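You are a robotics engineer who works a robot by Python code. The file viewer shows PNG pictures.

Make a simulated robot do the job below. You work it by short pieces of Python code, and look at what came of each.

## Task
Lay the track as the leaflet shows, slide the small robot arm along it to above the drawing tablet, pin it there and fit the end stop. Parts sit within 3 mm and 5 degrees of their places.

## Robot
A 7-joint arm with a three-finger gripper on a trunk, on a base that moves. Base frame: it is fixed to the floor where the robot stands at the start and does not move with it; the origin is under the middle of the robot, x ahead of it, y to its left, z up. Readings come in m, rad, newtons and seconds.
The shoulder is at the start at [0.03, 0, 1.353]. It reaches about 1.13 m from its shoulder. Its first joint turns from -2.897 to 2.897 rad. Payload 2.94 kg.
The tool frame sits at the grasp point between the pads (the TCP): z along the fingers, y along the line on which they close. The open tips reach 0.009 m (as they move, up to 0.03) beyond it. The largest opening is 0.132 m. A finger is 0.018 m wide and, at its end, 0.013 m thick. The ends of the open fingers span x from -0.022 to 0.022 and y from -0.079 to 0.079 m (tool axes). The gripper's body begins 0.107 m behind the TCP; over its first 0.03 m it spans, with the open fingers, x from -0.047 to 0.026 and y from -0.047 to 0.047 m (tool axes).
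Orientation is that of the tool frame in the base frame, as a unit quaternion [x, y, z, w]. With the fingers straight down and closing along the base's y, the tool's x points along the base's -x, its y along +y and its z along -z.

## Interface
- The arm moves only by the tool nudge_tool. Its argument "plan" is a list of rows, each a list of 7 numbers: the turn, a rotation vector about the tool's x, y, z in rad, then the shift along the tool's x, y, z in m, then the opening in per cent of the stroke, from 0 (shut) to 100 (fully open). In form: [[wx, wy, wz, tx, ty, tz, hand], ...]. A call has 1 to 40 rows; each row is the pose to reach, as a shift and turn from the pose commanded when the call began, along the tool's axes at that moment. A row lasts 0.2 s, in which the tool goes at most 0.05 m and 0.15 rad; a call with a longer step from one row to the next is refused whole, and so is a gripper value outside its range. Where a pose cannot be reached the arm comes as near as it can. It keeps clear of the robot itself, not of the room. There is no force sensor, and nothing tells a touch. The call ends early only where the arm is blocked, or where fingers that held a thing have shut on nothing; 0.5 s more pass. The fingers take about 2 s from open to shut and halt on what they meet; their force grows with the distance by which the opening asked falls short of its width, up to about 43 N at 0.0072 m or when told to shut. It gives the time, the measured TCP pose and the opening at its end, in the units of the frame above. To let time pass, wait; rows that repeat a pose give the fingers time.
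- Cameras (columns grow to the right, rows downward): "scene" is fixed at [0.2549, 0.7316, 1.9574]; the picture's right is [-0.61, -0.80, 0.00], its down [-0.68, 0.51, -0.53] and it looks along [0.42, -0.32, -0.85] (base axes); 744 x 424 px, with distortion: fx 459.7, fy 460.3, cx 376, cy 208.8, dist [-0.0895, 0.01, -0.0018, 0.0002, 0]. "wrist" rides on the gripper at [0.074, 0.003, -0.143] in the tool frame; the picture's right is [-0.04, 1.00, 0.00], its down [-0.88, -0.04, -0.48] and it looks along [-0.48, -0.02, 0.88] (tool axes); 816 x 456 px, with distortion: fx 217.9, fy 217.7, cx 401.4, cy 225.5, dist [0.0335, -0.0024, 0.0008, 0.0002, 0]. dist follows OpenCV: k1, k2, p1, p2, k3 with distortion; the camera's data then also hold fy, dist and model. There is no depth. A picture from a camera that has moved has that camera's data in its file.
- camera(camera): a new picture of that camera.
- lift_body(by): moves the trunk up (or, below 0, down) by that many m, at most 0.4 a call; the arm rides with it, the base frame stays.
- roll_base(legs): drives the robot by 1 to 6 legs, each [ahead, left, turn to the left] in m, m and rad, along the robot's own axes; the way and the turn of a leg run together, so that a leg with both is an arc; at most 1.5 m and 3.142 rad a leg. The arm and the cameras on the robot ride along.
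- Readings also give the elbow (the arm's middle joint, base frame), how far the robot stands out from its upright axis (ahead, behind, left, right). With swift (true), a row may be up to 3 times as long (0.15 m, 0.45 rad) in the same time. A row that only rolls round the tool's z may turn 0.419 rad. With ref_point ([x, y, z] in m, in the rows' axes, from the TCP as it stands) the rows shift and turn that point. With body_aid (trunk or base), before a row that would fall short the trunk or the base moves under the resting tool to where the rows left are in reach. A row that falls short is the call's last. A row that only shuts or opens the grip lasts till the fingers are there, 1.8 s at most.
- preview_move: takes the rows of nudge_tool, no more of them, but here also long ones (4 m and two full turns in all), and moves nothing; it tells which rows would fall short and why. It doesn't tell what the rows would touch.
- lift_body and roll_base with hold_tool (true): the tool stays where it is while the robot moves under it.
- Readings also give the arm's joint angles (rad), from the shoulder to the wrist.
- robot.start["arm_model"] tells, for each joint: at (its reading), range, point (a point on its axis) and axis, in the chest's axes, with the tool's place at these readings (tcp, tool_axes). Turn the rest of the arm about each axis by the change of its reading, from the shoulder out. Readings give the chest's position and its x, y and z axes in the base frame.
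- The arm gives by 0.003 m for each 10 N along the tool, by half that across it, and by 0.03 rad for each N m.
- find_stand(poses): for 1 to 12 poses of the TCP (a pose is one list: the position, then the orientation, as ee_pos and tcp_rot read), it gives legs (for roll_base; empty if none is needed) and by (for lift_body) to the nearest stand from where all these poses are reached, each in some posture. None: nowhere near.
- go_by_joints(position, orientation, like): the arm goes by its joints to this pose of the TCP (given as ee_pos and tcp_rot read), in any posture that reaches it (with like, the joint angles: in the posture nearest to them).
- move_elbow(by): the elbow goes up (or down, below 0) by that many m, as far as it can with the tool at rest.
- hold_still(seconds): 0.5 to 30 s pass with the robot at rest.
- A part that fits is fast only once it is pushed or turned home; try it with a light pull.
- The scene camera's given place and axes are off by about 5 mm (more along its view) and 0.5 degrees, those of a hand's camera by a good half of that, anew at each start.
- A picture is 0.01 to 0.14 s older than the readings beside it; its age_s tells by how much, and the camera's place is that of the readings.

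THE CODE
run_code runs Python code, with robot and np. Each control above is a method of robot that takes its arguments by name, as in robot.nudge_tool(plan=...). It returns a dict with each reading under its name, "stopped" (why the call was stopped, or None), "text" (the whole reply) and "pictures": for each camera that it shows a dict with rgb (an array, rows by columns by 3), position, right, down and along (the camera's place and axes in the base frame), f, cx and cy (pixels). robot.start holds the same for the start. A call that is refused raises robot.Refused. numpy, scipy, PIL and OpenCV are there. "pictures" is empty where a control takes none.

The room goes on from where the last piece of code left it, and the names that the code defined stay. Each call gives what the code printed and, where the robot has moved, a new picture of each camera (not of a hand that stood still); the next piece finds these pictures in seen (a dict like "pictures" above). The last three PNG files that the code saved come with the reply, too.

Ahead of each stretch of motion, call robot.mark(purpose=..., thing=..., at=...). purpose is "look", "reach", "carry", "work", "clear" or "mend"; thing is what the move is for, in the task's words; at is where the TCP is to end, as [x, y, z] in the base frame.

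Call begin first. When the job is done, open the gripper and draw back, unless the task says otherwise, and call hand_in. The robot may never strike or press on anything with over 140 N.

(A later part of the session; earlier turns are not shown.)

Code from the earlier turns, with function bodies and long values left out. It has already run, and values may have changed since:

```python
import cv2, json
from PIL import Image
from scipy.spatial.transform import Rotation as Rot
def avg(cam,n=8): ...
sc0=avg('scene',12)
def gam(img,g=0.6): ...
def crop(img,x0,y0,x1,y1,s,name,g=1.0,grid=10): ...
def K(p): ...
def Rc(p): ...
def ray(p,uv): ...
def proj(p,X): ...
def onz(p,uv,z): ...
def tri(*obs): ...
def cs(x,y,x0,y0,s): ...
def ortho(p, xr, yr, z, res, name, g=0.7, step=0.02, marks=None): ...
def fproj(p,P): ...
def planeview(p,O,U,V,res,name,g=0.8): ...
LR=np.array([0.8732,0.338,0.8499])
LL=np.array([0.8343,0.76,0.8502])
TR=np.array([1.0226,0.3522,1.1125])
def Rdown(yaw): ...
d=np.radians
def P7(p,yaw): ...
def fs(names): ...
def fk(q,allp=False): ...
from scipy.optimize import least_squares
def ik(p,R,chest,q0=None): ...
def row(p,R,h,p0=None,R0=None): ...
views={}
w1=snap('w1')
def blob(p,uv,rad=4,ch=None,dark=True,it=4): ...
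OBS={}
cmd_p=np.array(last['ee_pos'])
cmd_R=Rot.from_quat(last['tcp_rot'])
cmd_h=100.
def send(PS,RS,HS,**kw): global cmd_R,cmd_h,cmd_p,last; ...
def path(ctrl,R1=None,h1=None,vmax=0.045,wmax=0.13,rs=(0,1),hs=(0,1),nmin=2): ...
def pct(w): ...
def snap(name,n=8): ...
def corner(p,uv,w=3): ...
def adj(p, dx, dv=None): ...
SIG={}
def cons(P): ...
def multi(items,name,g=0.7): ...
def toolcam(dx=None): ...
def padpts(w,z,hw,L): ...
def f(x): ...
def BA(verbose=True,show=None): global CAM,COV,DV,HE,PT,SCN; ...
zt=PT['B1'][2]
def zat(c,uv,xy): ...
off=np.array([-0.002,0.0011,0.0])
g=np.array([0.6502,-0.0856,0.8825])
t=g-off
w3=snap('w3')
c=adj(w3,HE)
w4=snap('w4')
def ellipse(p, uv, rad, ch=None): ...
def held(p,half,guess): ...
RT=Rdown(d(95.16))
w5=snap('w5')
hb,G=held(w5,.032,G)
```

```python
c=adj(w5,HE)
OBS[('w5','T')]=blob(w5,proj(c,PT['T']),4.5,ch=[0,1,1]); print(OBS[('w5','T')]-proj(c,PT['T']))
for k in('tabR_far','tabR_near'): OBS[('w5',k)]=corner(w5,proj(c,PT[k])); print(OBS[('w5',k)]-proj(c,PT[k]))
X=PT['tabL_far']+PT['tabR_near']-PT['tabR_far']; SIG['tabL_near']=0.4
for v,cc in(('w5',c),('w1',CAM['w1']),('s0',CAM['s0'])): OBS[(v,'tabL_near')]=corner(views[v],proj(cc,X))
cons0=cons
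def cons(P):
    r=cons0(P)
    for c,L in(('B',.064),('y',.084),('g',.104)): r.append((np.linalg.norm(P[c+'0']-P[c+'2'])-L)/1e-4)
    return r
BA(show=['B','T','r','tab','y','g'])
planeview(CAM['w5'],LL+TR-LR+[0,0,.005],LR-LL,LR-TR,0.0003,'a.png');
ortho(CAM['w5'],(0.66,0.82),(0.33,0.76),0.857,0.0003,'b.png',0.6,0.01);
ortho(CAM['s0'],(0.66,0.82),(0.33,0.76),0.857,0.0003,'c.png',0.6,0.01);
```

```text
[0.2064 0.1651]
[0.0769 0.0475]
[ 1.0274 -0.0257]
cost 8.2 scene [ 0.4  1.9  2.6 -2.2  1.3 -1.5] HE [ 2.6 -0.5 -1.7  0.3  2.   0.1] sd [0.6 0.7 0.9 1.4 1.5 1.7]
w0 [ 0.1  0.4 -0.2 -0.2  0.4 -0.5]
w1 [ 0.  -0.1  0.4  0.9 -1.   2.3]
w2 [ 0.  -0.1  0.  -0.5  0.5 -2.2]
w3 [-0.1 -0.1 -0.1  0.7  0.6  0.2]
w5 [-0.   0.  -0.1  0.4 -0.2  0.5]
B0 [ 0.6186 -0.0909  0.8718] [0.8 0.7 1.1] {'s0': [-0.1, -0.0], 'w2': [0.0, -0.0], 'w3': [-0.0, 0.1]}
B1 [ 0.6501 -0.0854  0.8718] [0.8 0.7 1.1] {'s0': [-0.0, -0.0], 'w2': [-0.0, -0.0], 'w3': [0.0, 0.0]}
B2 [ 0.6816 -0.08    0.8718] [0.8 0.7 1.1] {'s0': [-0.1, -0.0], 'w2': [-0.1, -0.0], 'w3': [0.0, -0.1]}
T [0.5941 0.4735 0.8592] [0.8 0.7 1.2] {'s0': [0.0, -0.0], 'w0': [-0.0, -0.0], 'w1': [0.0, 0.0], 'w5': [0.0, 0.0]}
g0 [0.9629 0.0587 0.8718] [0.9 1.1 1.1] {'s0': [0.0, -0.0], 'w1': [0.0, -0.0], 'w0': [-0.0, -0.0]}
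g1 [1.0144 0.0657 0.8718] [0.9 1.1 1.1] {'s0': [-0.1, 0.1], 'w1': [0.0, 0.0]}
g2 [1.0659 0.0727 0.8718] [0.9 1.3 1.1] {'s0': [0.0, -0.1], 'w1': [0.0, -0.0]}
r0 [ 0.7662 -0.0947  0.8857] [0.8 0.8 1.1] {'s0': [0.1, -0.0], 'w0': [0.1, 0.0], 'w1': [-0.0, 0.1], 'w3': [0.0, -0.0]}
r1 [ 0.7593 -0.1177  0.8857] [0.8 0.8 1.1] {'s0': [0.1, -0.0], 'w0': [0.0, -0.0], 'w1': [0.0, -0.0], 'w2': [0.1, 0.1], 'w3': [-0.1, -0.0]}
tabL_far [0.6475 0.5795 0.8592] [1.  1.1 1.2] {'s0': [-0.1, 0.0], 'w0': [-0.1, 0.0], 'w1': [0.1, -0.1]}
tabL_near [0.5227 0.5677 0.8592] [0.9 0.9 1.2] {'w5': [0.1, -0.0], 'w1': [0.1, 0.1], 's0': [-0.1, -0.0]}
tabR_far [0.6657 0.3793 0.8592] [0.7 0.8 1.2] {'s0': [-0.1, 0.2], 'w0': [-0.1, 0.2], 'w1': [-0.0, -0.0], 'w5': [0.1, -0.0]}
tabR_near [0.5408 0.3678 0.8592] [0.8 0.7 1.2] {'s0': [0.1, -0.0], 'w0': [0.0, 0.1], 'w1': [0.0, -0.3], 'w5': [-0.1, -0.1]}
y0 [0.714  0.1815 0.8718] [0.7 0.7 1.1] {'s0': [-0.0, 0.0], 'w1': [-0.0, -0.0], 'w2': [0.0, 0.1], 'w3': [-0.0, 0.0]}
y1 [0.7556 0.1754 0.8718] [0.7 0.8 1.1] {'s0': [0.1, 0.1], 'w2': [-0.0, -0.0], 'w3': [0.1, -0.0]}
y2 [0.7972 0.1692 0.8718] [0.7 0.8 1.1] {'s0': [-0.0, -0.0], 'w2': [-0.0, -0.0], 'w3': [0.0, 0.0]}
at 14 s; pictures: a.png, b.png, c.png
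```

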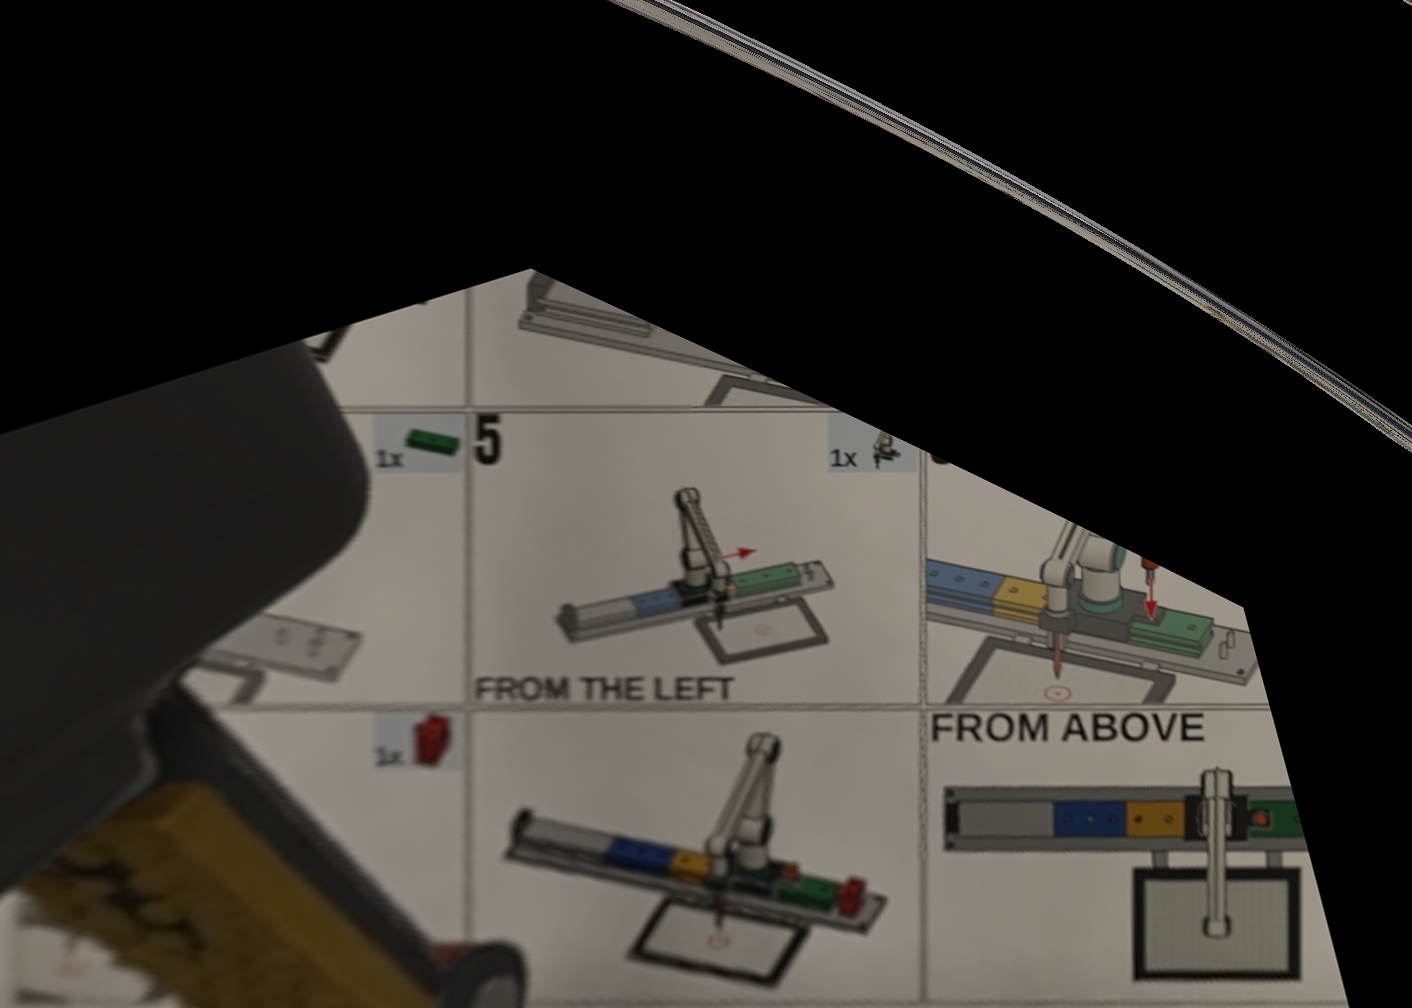

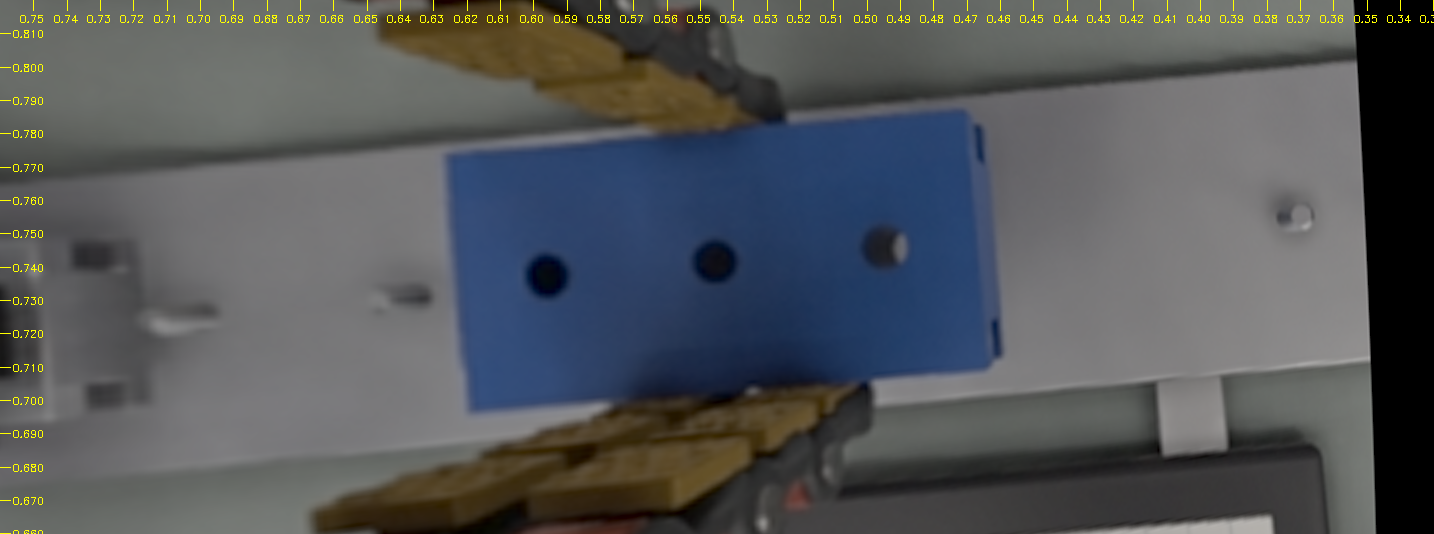

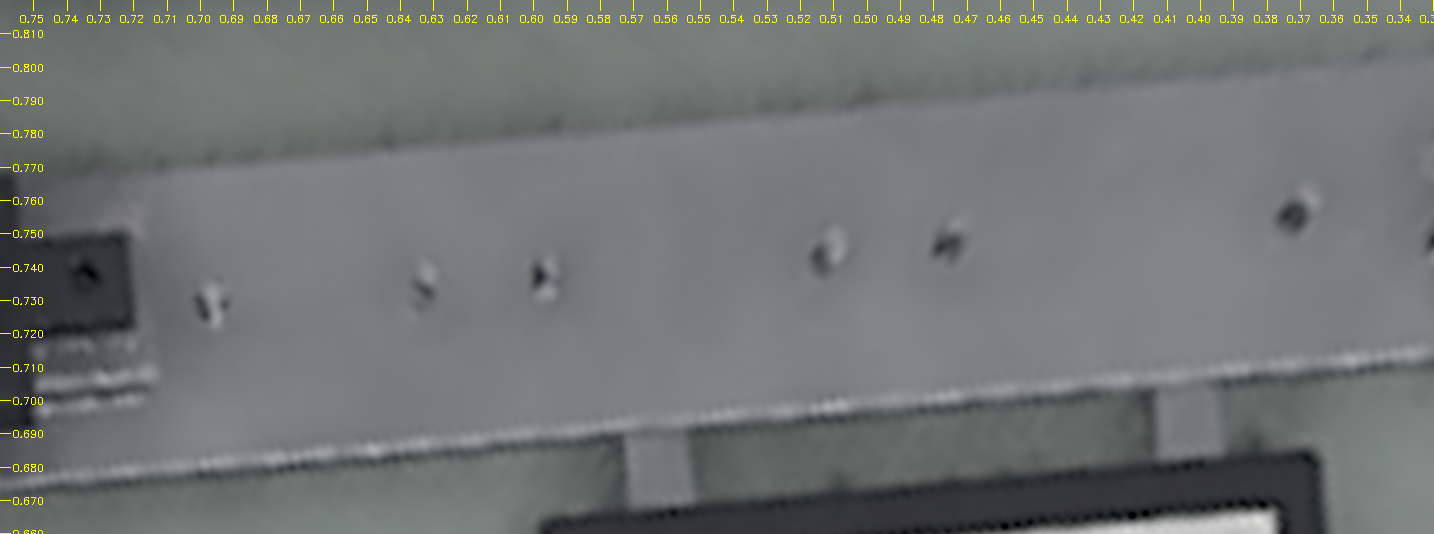

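```python
def toolpose(c):
    tc=toolcam(); R=Rc(c)@Rc(tc).T; return c['position']-R@tc['position'],Rot.from_matrix(R)
def offs(c):
    p,R=toolpose(c); cp,cR=c['cmd']; return p-cp,(R*cR.inv()).as_rotvec()
for v in('w2','w3','w5'): print(v,[(a*1e3).round(1) for a in offs(CAM[v])])
hb,G=held(w4,.032,G)
off,roff=offs(CAM['w5'])
RT=Rdown(d(95.19))
t=np.array([0.7284,0.6645,0.918])-off
send(*path([[t[0]+0.001,t[1]-0.01,0.945],t],Rot.from_rotvec(-roff)*RT,vmax=0.035))
w6=snap('w6'); s6=avg('scene')
crop(w6['f32'],300,230,500,350,7,'a.png',0.6)
crop(w6['f32'],300,0,500,160,7,'b.png',0.7)
```

```text
w2 [array([-2.5,  1.2, -0.4]), array([ 0.1,  4. , -1.9])]
w3 [array([-2. ,  1.8,  0.4]), array([ 3.8, -0.7, -0.4])]
w5 [array([-1.2,  1.3,  0.4]), array([-3. , -1.3, -4.7])]
held: centre mm [-0.16 -0.23 11.8 ] yaw,pitch deg [ 0.02 -0.06] res [-0.1  0.2  0.2 -0.5 -0.1  0.3 -0.2] [[395.12, 176.3], [397.35, 216.16], [399.25, 249.39]]
t 16.4 stopped None cmd [0.7296 0.6632 0.9176] ee [0.7298, 0.6646, 0.9163] err mm [ 0.2  1.4 -1.3] rot mrad [-0.4  4.4 -3.4] w 0.0491 trunk [-0.416, 0.124]
cam in ee [ 0.0729  0.0049 -0.1434] [-0.3794 -0.4007  1.5793] in cmd [ 0.0715  0.0043 -0.1421] [-0.3823 -0.3981  1.5837]
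at 16 s; pictures: scene, wrist, a.png, b.png
```

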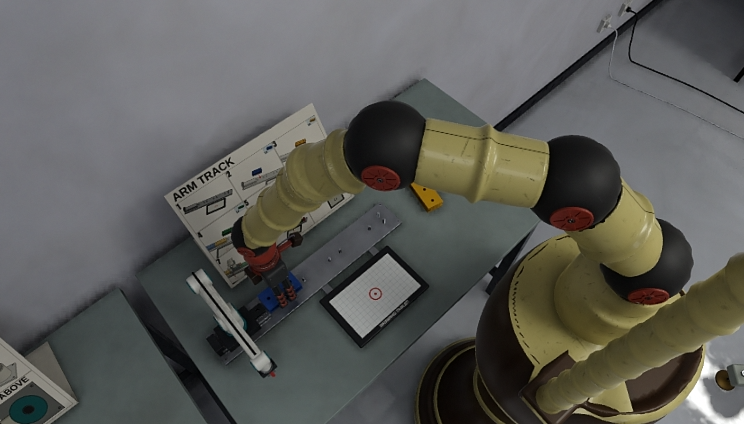

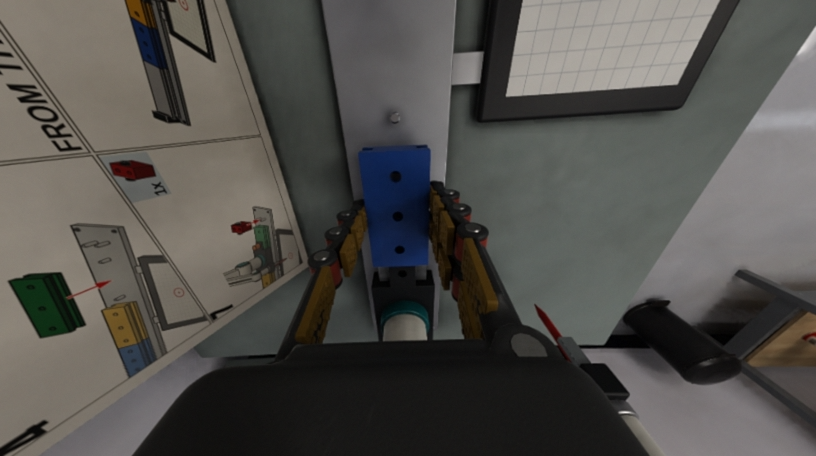

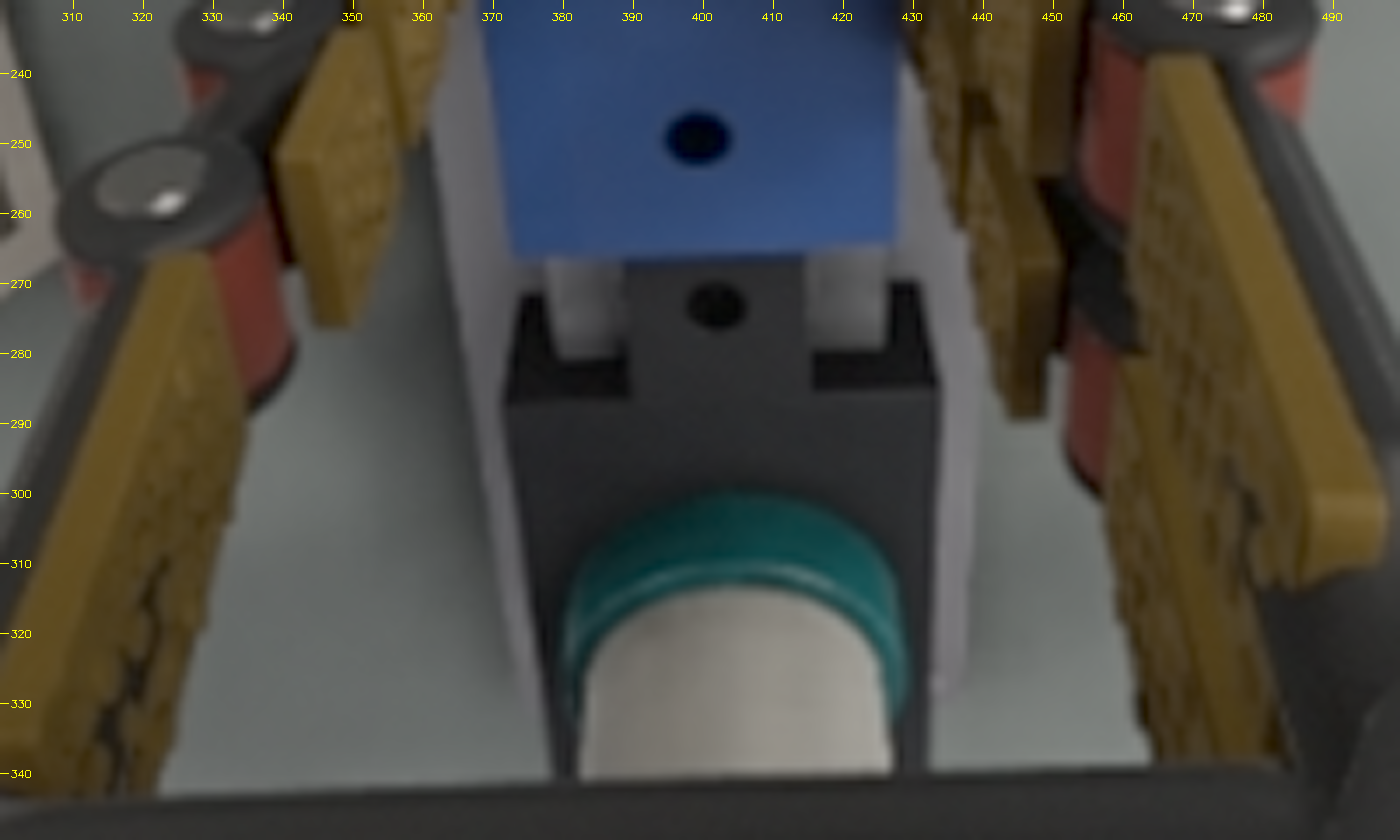

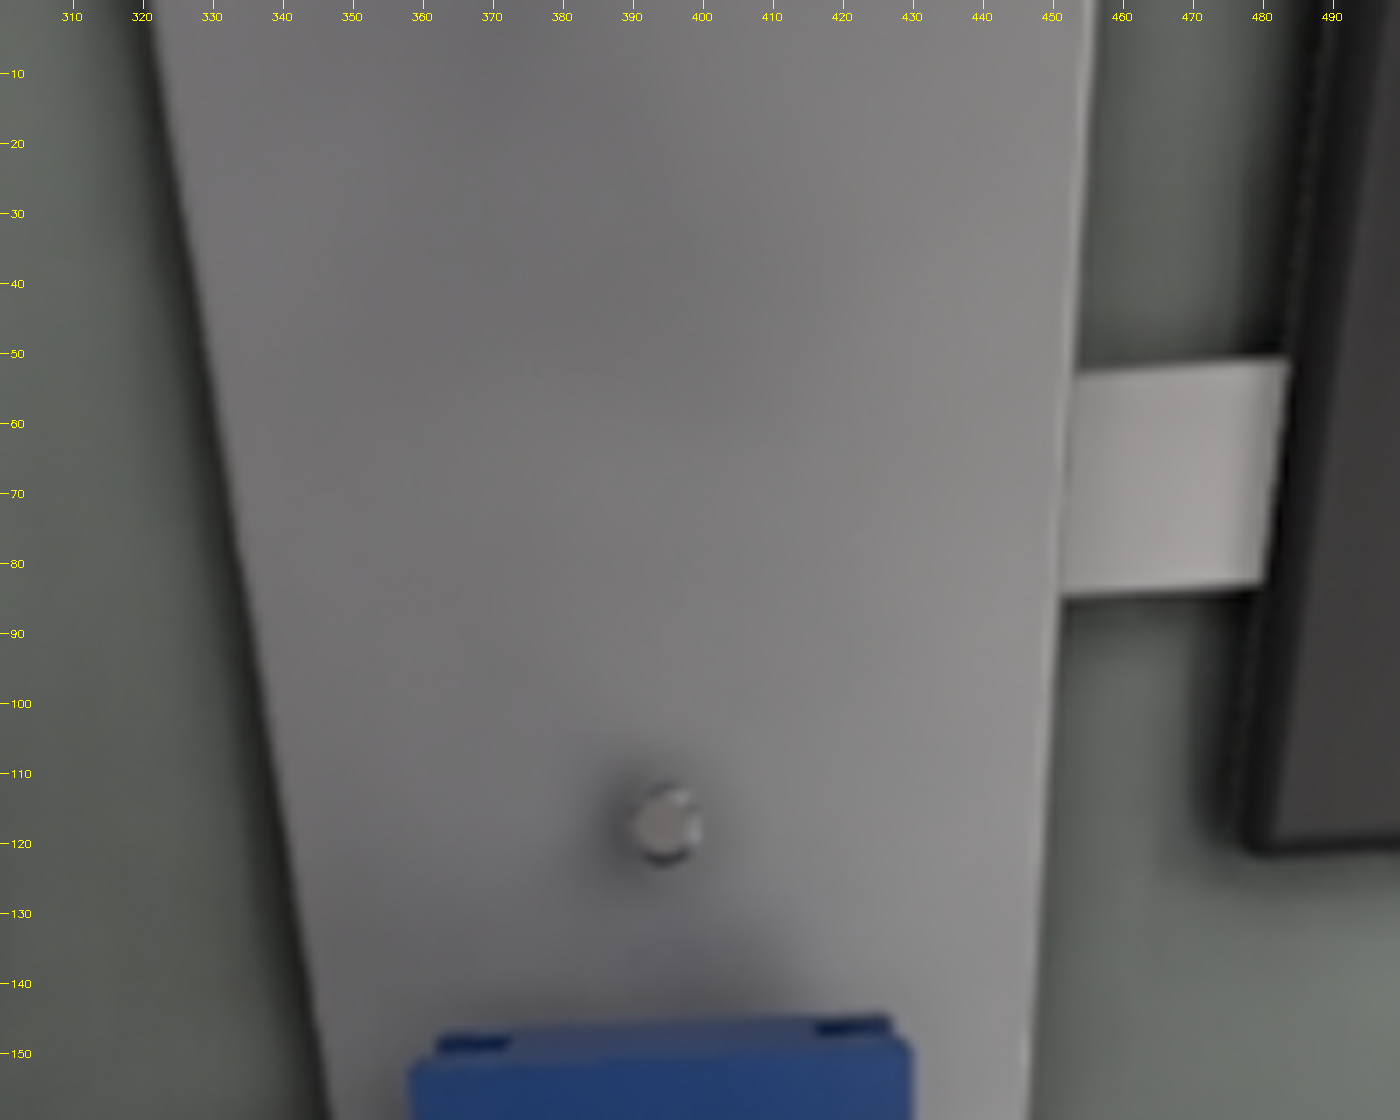

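```python
c=adj(w6,HE)
for k in('tabL_far','tabL_near'): OBS[('w6',k)]=corner(w6,proj(c,PT[k])); print(OBS[('w6',k)]-proj(c,PT[k]))
OBS[('w6','H')]=blob(w6,(402,273.2),5.5); OBS[('s0','H')]=blob(sc0,cs(700,491,180,255,9),2.6); SIG['H']=0.3
OBS[('w1','H')]=blob(w1,cs(1349,260,540,110,5),3.2)
BA(show=['T','tab','H'])
th=d(5.19); U=np.array([-np.sin(th),np.cos(th),0]); V=np.array([np.cos(th),np.sin(th),0]); Z=np.array([0,0,1.])
def tf(X): X=np.asarray(X); return np.stack([X@U,X@V,X@Z],-1)
def ft(s,v,z): return s*U+v*V+z*Z
print('T',tf(PT['T']),'H',tf(PT['H']))
print('stud y far',tf(onz(CAM['w6'],[394.7,117.2],0.871)))
print('stud g near top',tf(onz(CAM['w5'],[388.3,30.6],0.871)),'bottom edge',tf(onz(CAM['w5'],[389,42.5],0.858)))
print('blue studs near base edge',tf(onz(CAM['w5'],[[402.6,269.3],[404.4,301.7]],0.858)))
print('rail end',tf(onz(CAM['w5'],[[390,311.8],[420.5,310.8]],0.858)),tf(onz(CAM['w5'],[[389,324.8],[421.8,323.9]],0.880)))
p,R=toolpose(CAM['w6']); print('piece',tf(p+R.apply(hb[:3])),'rot err mrad',(R*RT.inv()).as_rotvec()*1e3,[(a*1e3).round(1) for a in offs(CAM['w6'])])
def tview(p,sr,vr,z,res,name,g=0.6,step=0.01,circ=(),lines=()):
    ss=np.arange(sr[1],sr[0],-res); vv=np.arange(vr[1],vr[0],-res); A,B=np.meshgrid(ss,vv)
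    P=A[...,None]*U+B[...,None]*V+z*Z; uv=fproj(p,P).reshape(len(vv),len(ss),2).astype(np.float32)
    im=cv2.remap(p['f32'].astype(np.float32),uv[...,0],uv[...,1],cv2.INTER_CUBIC).clip(0,255); c=gam(im,g).copy()
    for x in np.arange(np.ceil(vr[0]/step)*step,vr[1],step):
        r=int(round((vr[1]-x)/res)); cv2.line(c,(0,r),(10,r),(255,255,0),1); cv2.putText(c,'%.3f'%x,(12,r+4),0,0.35,(255,255,0),1)
    for y in np.arange(np.ceil(sr[0]/step)*step,sr[1],step):
        r=int(round((sr[1]-y)/res)); cv2.line(c,(r,0),(r,10),(255,255,0),1); cv2.putText(c,'%.0f'%(y*1e3),(r-10,22),0,0.35,(255,255,0),1)
    for s_,v_,r_ in circ: cv2.circle(c,(int(round((sr[1]-s_)/res)),int(round((vr[1]-v_)/res))),int(round(r_/res)),(255,0,255),1)
    if name: Image.fromarray(c).save(name)
    return im,ss,vv,c
# plate edges
for v,srs in(('w5',[(0.29,0.32),(0.36,0.385),(0.58,0.62),(0.62,0.66)]),('w6',[(0.455,0.475),(0.51,0.53),(0.53,0.56),(0.675,0.70),(0.70,0.74)])):
    for sr in srs:
        im,ss,vv,_=tview(CAM[v],sr,(0.73,0.84),0.858,0.0001,None); pr=im.mean((1,2)); gr=np.gradient(pr)
        a=(abs(vv-0.8305)<.003); b=(abs(vv-0.7405)<.003); e1=vv[a][np.argmax(gr[a])]; e2=vv[b][np.argmin(gr[b])]; print(v,sr,round(e1,4),round(e2,4),'mid',round((e1+e2)/2,4),'w',round(e1-e2,4))
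tview(CAM['w6'],(0.45,0.75),(0.72,0.85),0.858,0.0002,'a.png');
tview(CAM['w5'],(0.55,0.70),(0.75,0.82),0.858,0.0001,'b.png');
```

```text
[-0.0102 -0.0711]
[-0.1144  1.3035]
cost 10.7 scene [-0.1  2.4  2.8 -1.8  1.6 -1.4] HE [ 2.6 -0.5 -1.7  0.5  2.3  0.3] sd [0.6 0.7 0.9 1.4 1.4 1.6]
w0 [ 0.1  0.4 -0.2 -0.1  0.6 -0.7]
w1 [ 0.  -0.2  0.5  1.1 -0.9  1.8]
w2 [ 0.  -0.1  0.1 -0.4  0.5 -2.2]
w3 [-0.1 -0.1 -0.1  0.7  0.6  0.2]
w5 [ 0.1  0.1  0.   0.9 -0.2  0.1]
w6 [-0.1 -0.1 -0.2 -0.3 -0.3  1. ]
H [0.7213 0.7341 0.8931] [0.9 1.2 1.4] {'w6': [0.1, -0.0], 's0': [0.1, 0.3], 'w1': [0.0, 0.4]}
T [0.5942 0.4736 0.8596] [0.6 0.6 1.1] {'s0': [-0.0, -0.1], 'w0': [-0.0, -0.0], 'w1': [-0.0, -0.0], 'w5': [0.0, 0.0]}
tabL_far [0.6476 0.5793 0.8596] [0.7 0.8 1.1] {'s0': [-0.0, -0.1], 'w0': [-0.3, 0.0], 'w1': [-0.1, -0.2], 'w6': [0.0, 0.1]}
tabL_near [0.5228 0.5681 0.8595] [0.8 0.7 1.1] {'w5': [0.1, 0.1], 'w1': [0.1, -0.0], 's0': [-0.2, -0.0], 'w6': [-0.1, -0.2]}
tabR_far [0.6658 0.3794 0.8595] [0.7 0.7 1.1] {'s0': [-0.1, 0.1], 'w0': [-0.0, 0.2], 'w1': [0.0, -0.0], 'w5': [0.0, -0.0]}
tabR_near [0.541  0.3681 0.8596] [0.6 0.6 1.1] {'s0': [0.1, -0.0], 'w0': [0.1, 0.1], 'w1': [0.0, -0.3], 'w5': [-0.1, -0.1]}
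T [0.4179 0.6346 0.8596] H [0.6659 0.7847 0.8931]
stud y far [0.5283 0.7846 0.871 ]
stud g near top [0.303  0.7852 0.871 ] bottom edge [0.3077 0.7856 0.858 ]
blue studs near base edge [[0.5611 0.7852 0.858 ]
 [0.6256 0.7853 0.858 ]]
rail end [[0.6471 0.8095 0.858 ]
 [0.6471 0.7602 0.858 ]] [[0.6495 0.8102 0.88  ]
 [0.6498 0.76   0.88  ]]
piece [0.597  0.7858 0.905 ] rot err mrad [2.2547 3.6927 0.2451] [array([-1.3,  2.3, -0.8]), array([-0.7,  2.3, -4.5])]
w5 (0.29, 0.32) 0.8302 0.7406 mid 0.7854 w 0.0896
w5 (0.36, 0.385) 0.8303 0.7406 mid 0.7855 w 0.0897
w5 (0.58, 0.62) 0.8302 0.7408 mid 0.7855 w 0.0894
w5 (0.62, 0.66) 0.8301 0.7405 mid 0.7853 w 0.0896
w6 (0.455, 0.475) 0.8299 0.7403 mid 0.7851 w 0.0896
w6 (0.51, 0.53) 0.8298 0.7403 mid 0.7851 w 0.0895
w6 (0.53, 0.56) 0.8299 0.7403 mid 0.7851 w 0.0896
w6 (0.675, 0.7) 0.8301 0.7429 mid 0.7865 w 0.0872
w6 (0.7, 0.74) 0.83 0.7399 mid 0.785 w 0.0901
at 16 s; pictures: a.png, b.png
```

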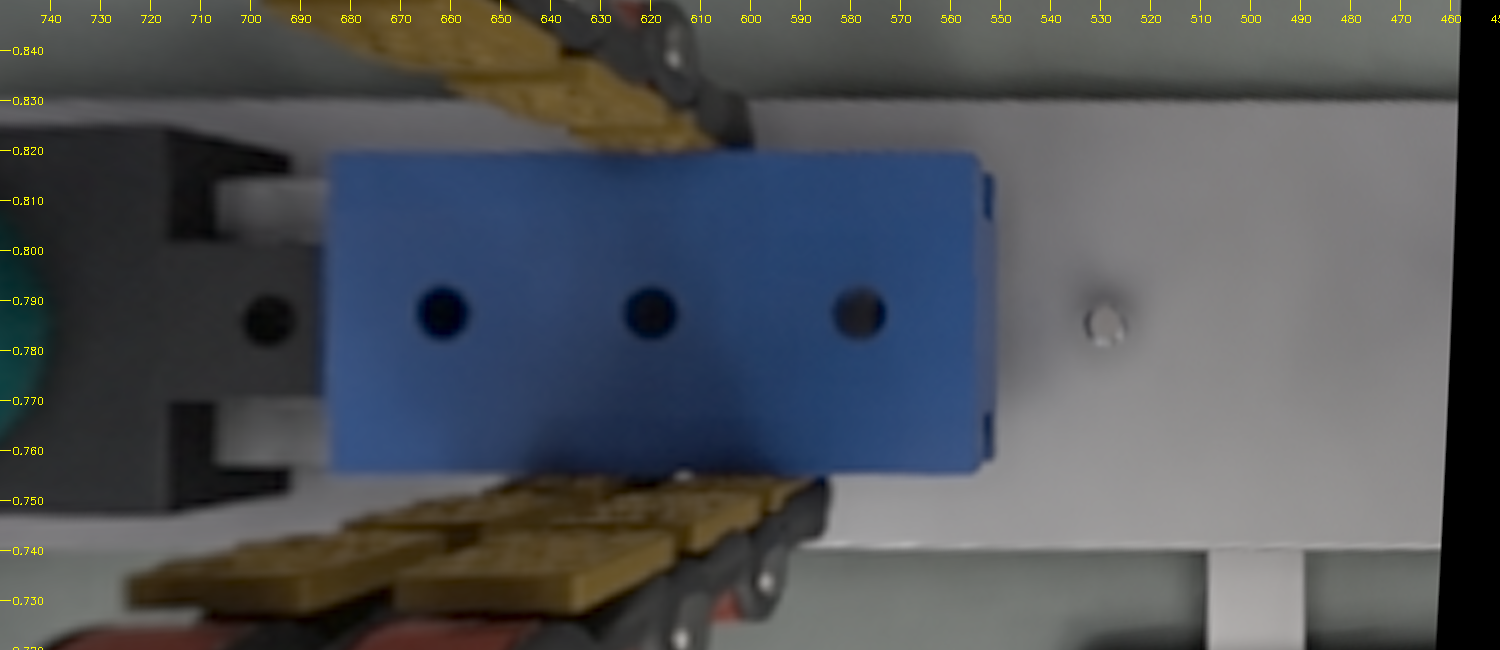

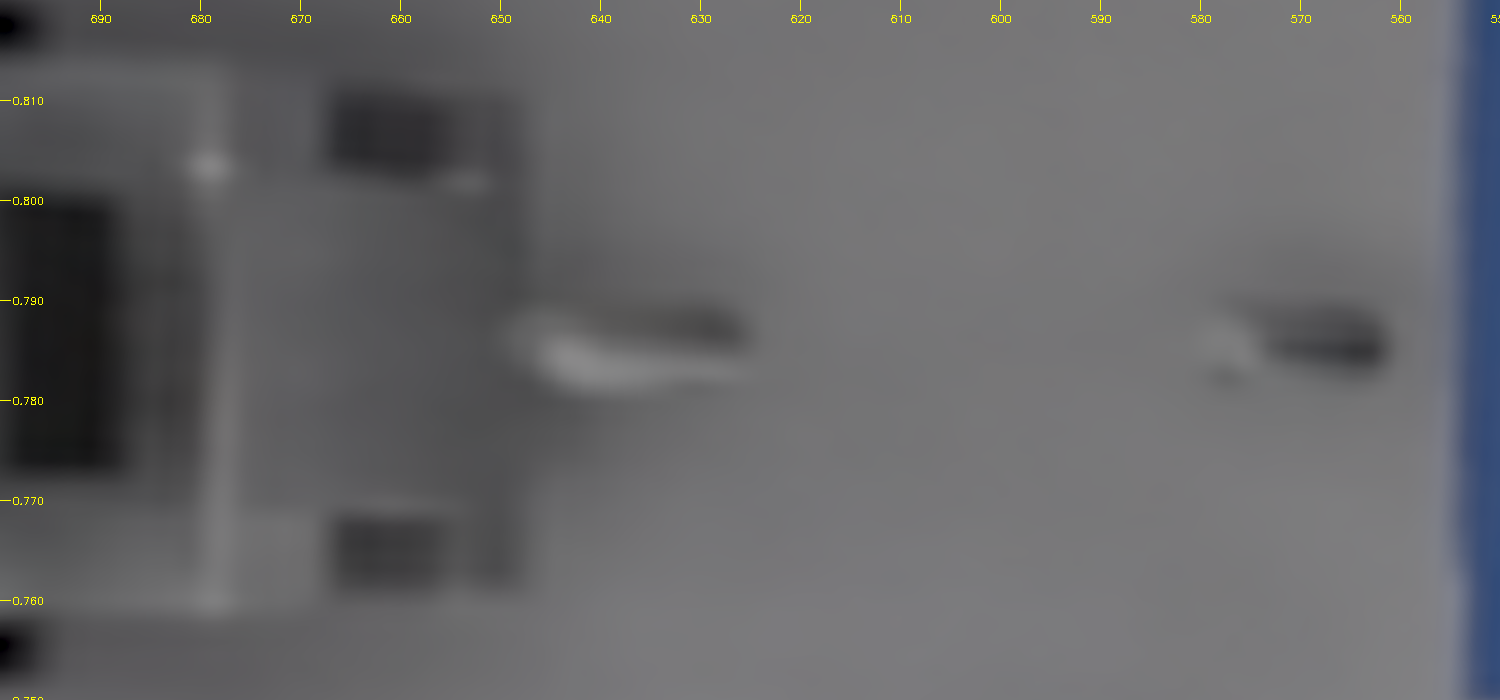

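```python
VC=0.7849
def aim(c,pt_tool,target,Rwant):
    # commanded pose that puts the tool point pt_tool at target with the true tool orientation Rwant
    off,roff=offs(c); return target-Rwant.apply(pt_tool)-off, Rot.from_rotvec(-roff)*Rwant
tb,Rb=aim(CAM['w6'],hb[:3],ft(0.5967,VC,0.880),RT)
print(tb,tb-cmd_p)
send([tb+Z*z for z in(0.022,0.017,0.012,0.008)],[Rb]*4,[cmd_h]*4)
w7=snap('w7')
def locate(p,ref,regions,zs):
    # refine the camera pose of p by matching planar patches with the adjusted view ref
    pass
c=adj(w7,HE)
for k in('tabL_far','tabL_near'): OBS[('w7',k)]=corner(w7,proj(c,PT[k])); print(OBS[('w7',k)]-proj(c,PT[k]))
p,R=toolpose(c); print('piece',tf(p+R.apply(hb[:3])),'rot err mrad',(R*RT.inv()).as_rotvec()*1e3,[(a*1e3).round(1) for a in offs(c)])
held(w7,.032,G)
tview(c,(0.45,0.75),(0.72,0.85),0.858,0.0002,'a.png',circ=[(0.5287,VC,0.005)]);
tview(c,(0.45,0.75),(0.72,0.85),0.888,0.0002,'b.png',circ=[(0.5967+a,VC,0.005) for a in(-.032,0,.032)]);
```

```text
[0.7288 0.6628 0.8926] [-0.0009 -0.0004 -0.025 ]
t 17.6 stopped None cmd [0.7288 0.6628 0.9006] ee [0.7295, 0.6641, 0.901] err mm [0.7 1.3 0.4] rot mrad [ 0.5  6.7 -3.1] w 0.0491 trunk [-0.416, 0.124]
cam in ee [ 0.0726  0.005  -0.1425] [-0.3824 -0.3974  1.5777] in cmd [ 0.0715  0.0034 -0.1429] [-0.3879 -0.394   1.5823]
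[0.1574 0.1473]
[0.6577 0.1758]
piece [0.597  0.7848 0.889 ] rot err mrad [0.9242 5.8882 1.7552] [array([-1.3,  2.5,  0.2]), array([ 0.2,  8.2, -2.7])]
held: centre mm [-0.03 -0.16 11.65] yaw,pitch deg [ 0.06 -0.07] res [-0.   0.3  0.  -0.7 -0.   0.4 -0.2] [[395.15, 176.19], [397.38, 216.11], [399.24, 249.36]]
at 18 s; pictures: scene, wrist, a.png, b.png
```

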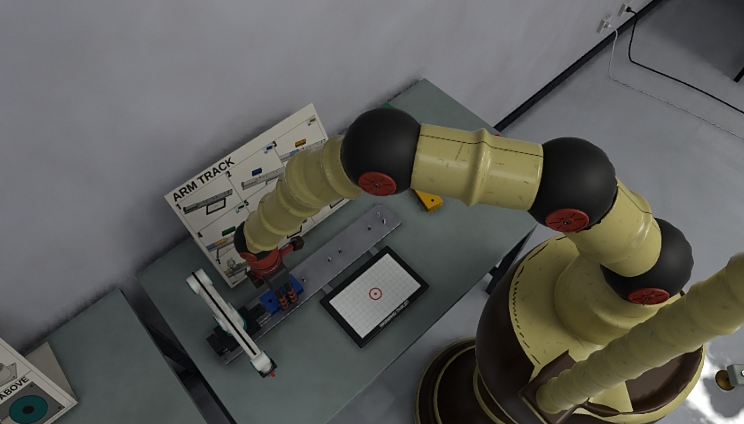

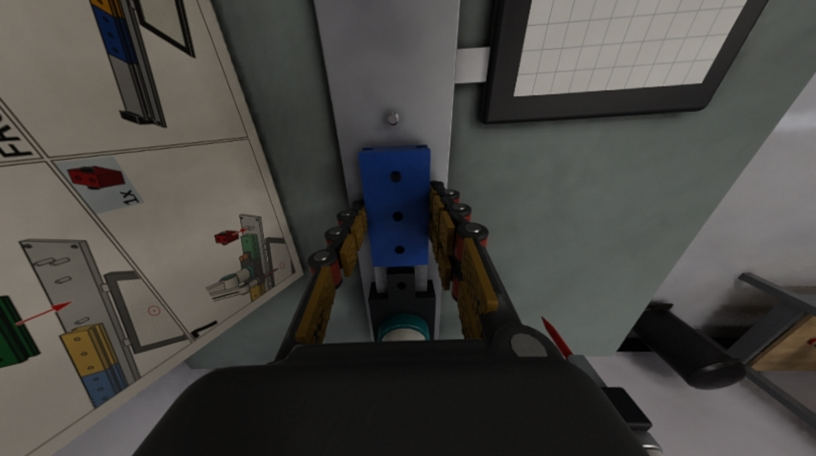

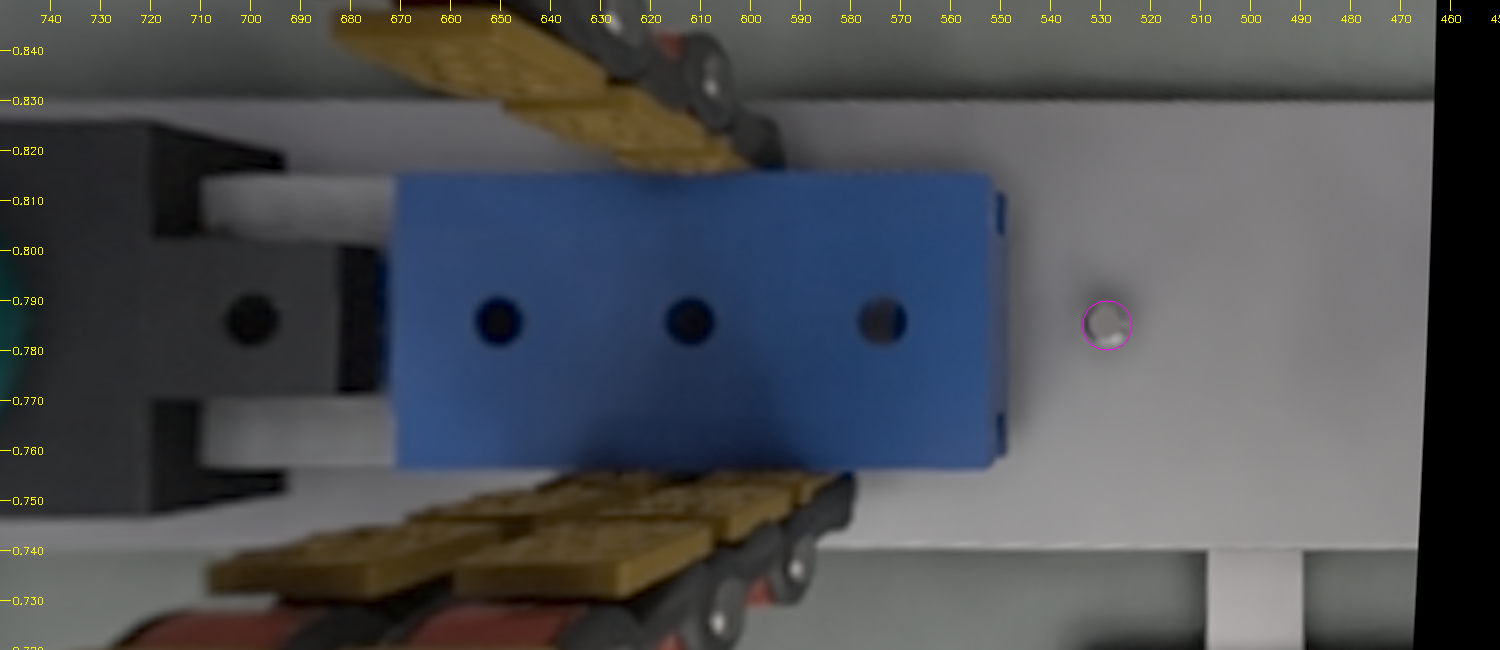

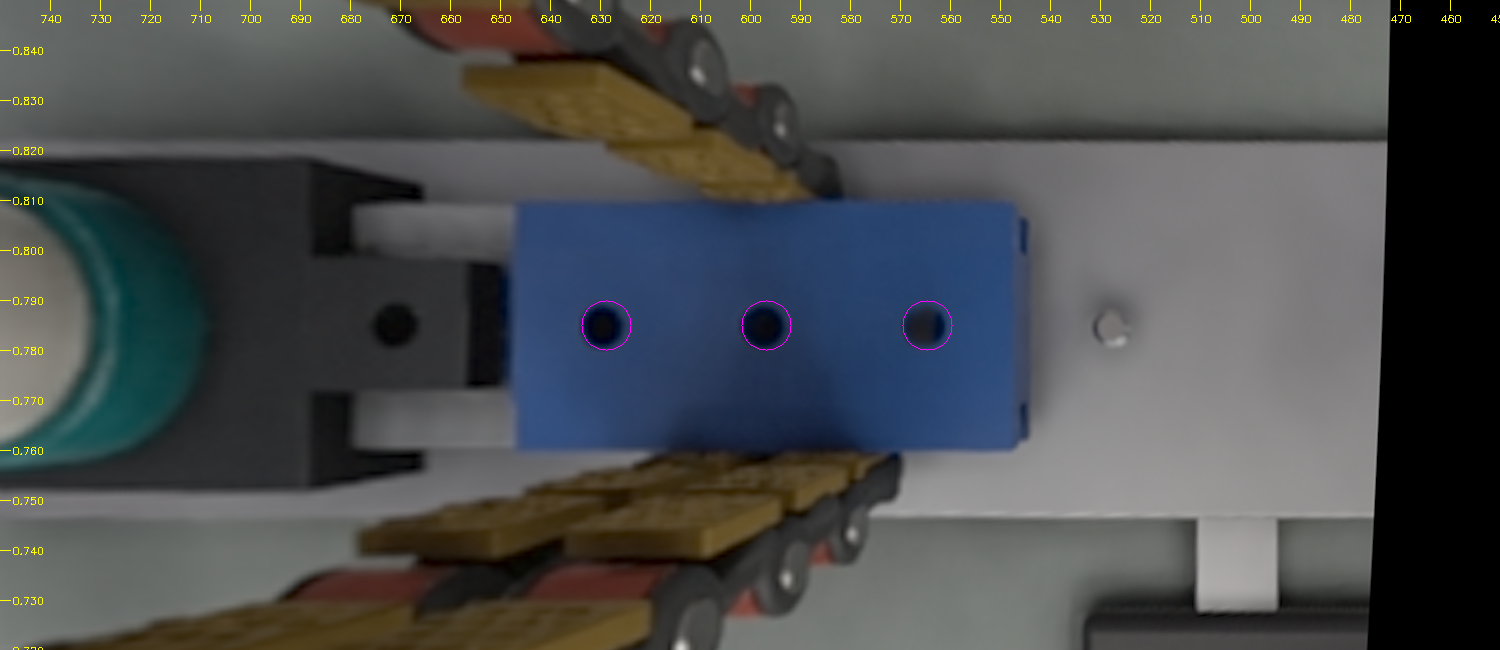

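```python
robot.mark(purpose='work',thing='blue track piece',at=(tb+offs(c)[0]).tolist())
send([tb+Z*z for z in(0.004,0.0,-0.003,-0.006)],[Rb]*4,[cmd_h]*4)
def rep(name,h,half,G):
    p=snap(name); c=adj(p,HE); pp,R=toolpose(c); print('piece',tf(pp+R.apply(h[:3])),'rot err mrad',((R*RT.inv()).as_rotvec()*1e3).round(1),'off',[(a*1e3).round(1) for a in offs(c)])
    if half: held(p,half,G)
    return c
c8=rep('w8',hb,.032,G)
tview(c8,(0.45,0.75),(0.72,0.85),0.880,0.0002,'b.png',circ=[(0.5967+a,VC,0.005) for a in(-.032,0,.032)]);
s8=avg('scene'); crop(s8['f32'],235,265,325,340,12,'a.png',0.55)
```

```text
t 18.5 stopped None cmd [0.7288 0.6628 0.8866] ee [0.7296, 0.6651, 0.8945] err mm [0.8 2.3 7.9] rot mrad [ 0.6  3.8 -4.5] w 0.0491 trunk [-0.416, 0.124]
cam in ee [ 0.075   0.0026 -0.1422] [-0.3842 -0.3969  1.5768] in cmd [ 0.0729  0.0013 -0.15  ] [-0.3872 -0.3959  1.5819]
piece [0.5957 0.7871 0.8823] rot err mrad [1.9 4.4 1.6] off [array([1.1, 1.4, 7.5]), array([ 1.1,  6.7, -2.9])]
held: centre mm [-0.12 -0.17 11.79] yaw,pitch deg [ 0.03 -0.05] res [-0.   0.2  0.1 -0.5 -0.   0.3 -0.2] [[395.14, 176.26], [397.38, 216.12], [399.26, 249.38]]
at 19 s; pictures: scene, wrist, b.png, a.png
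```

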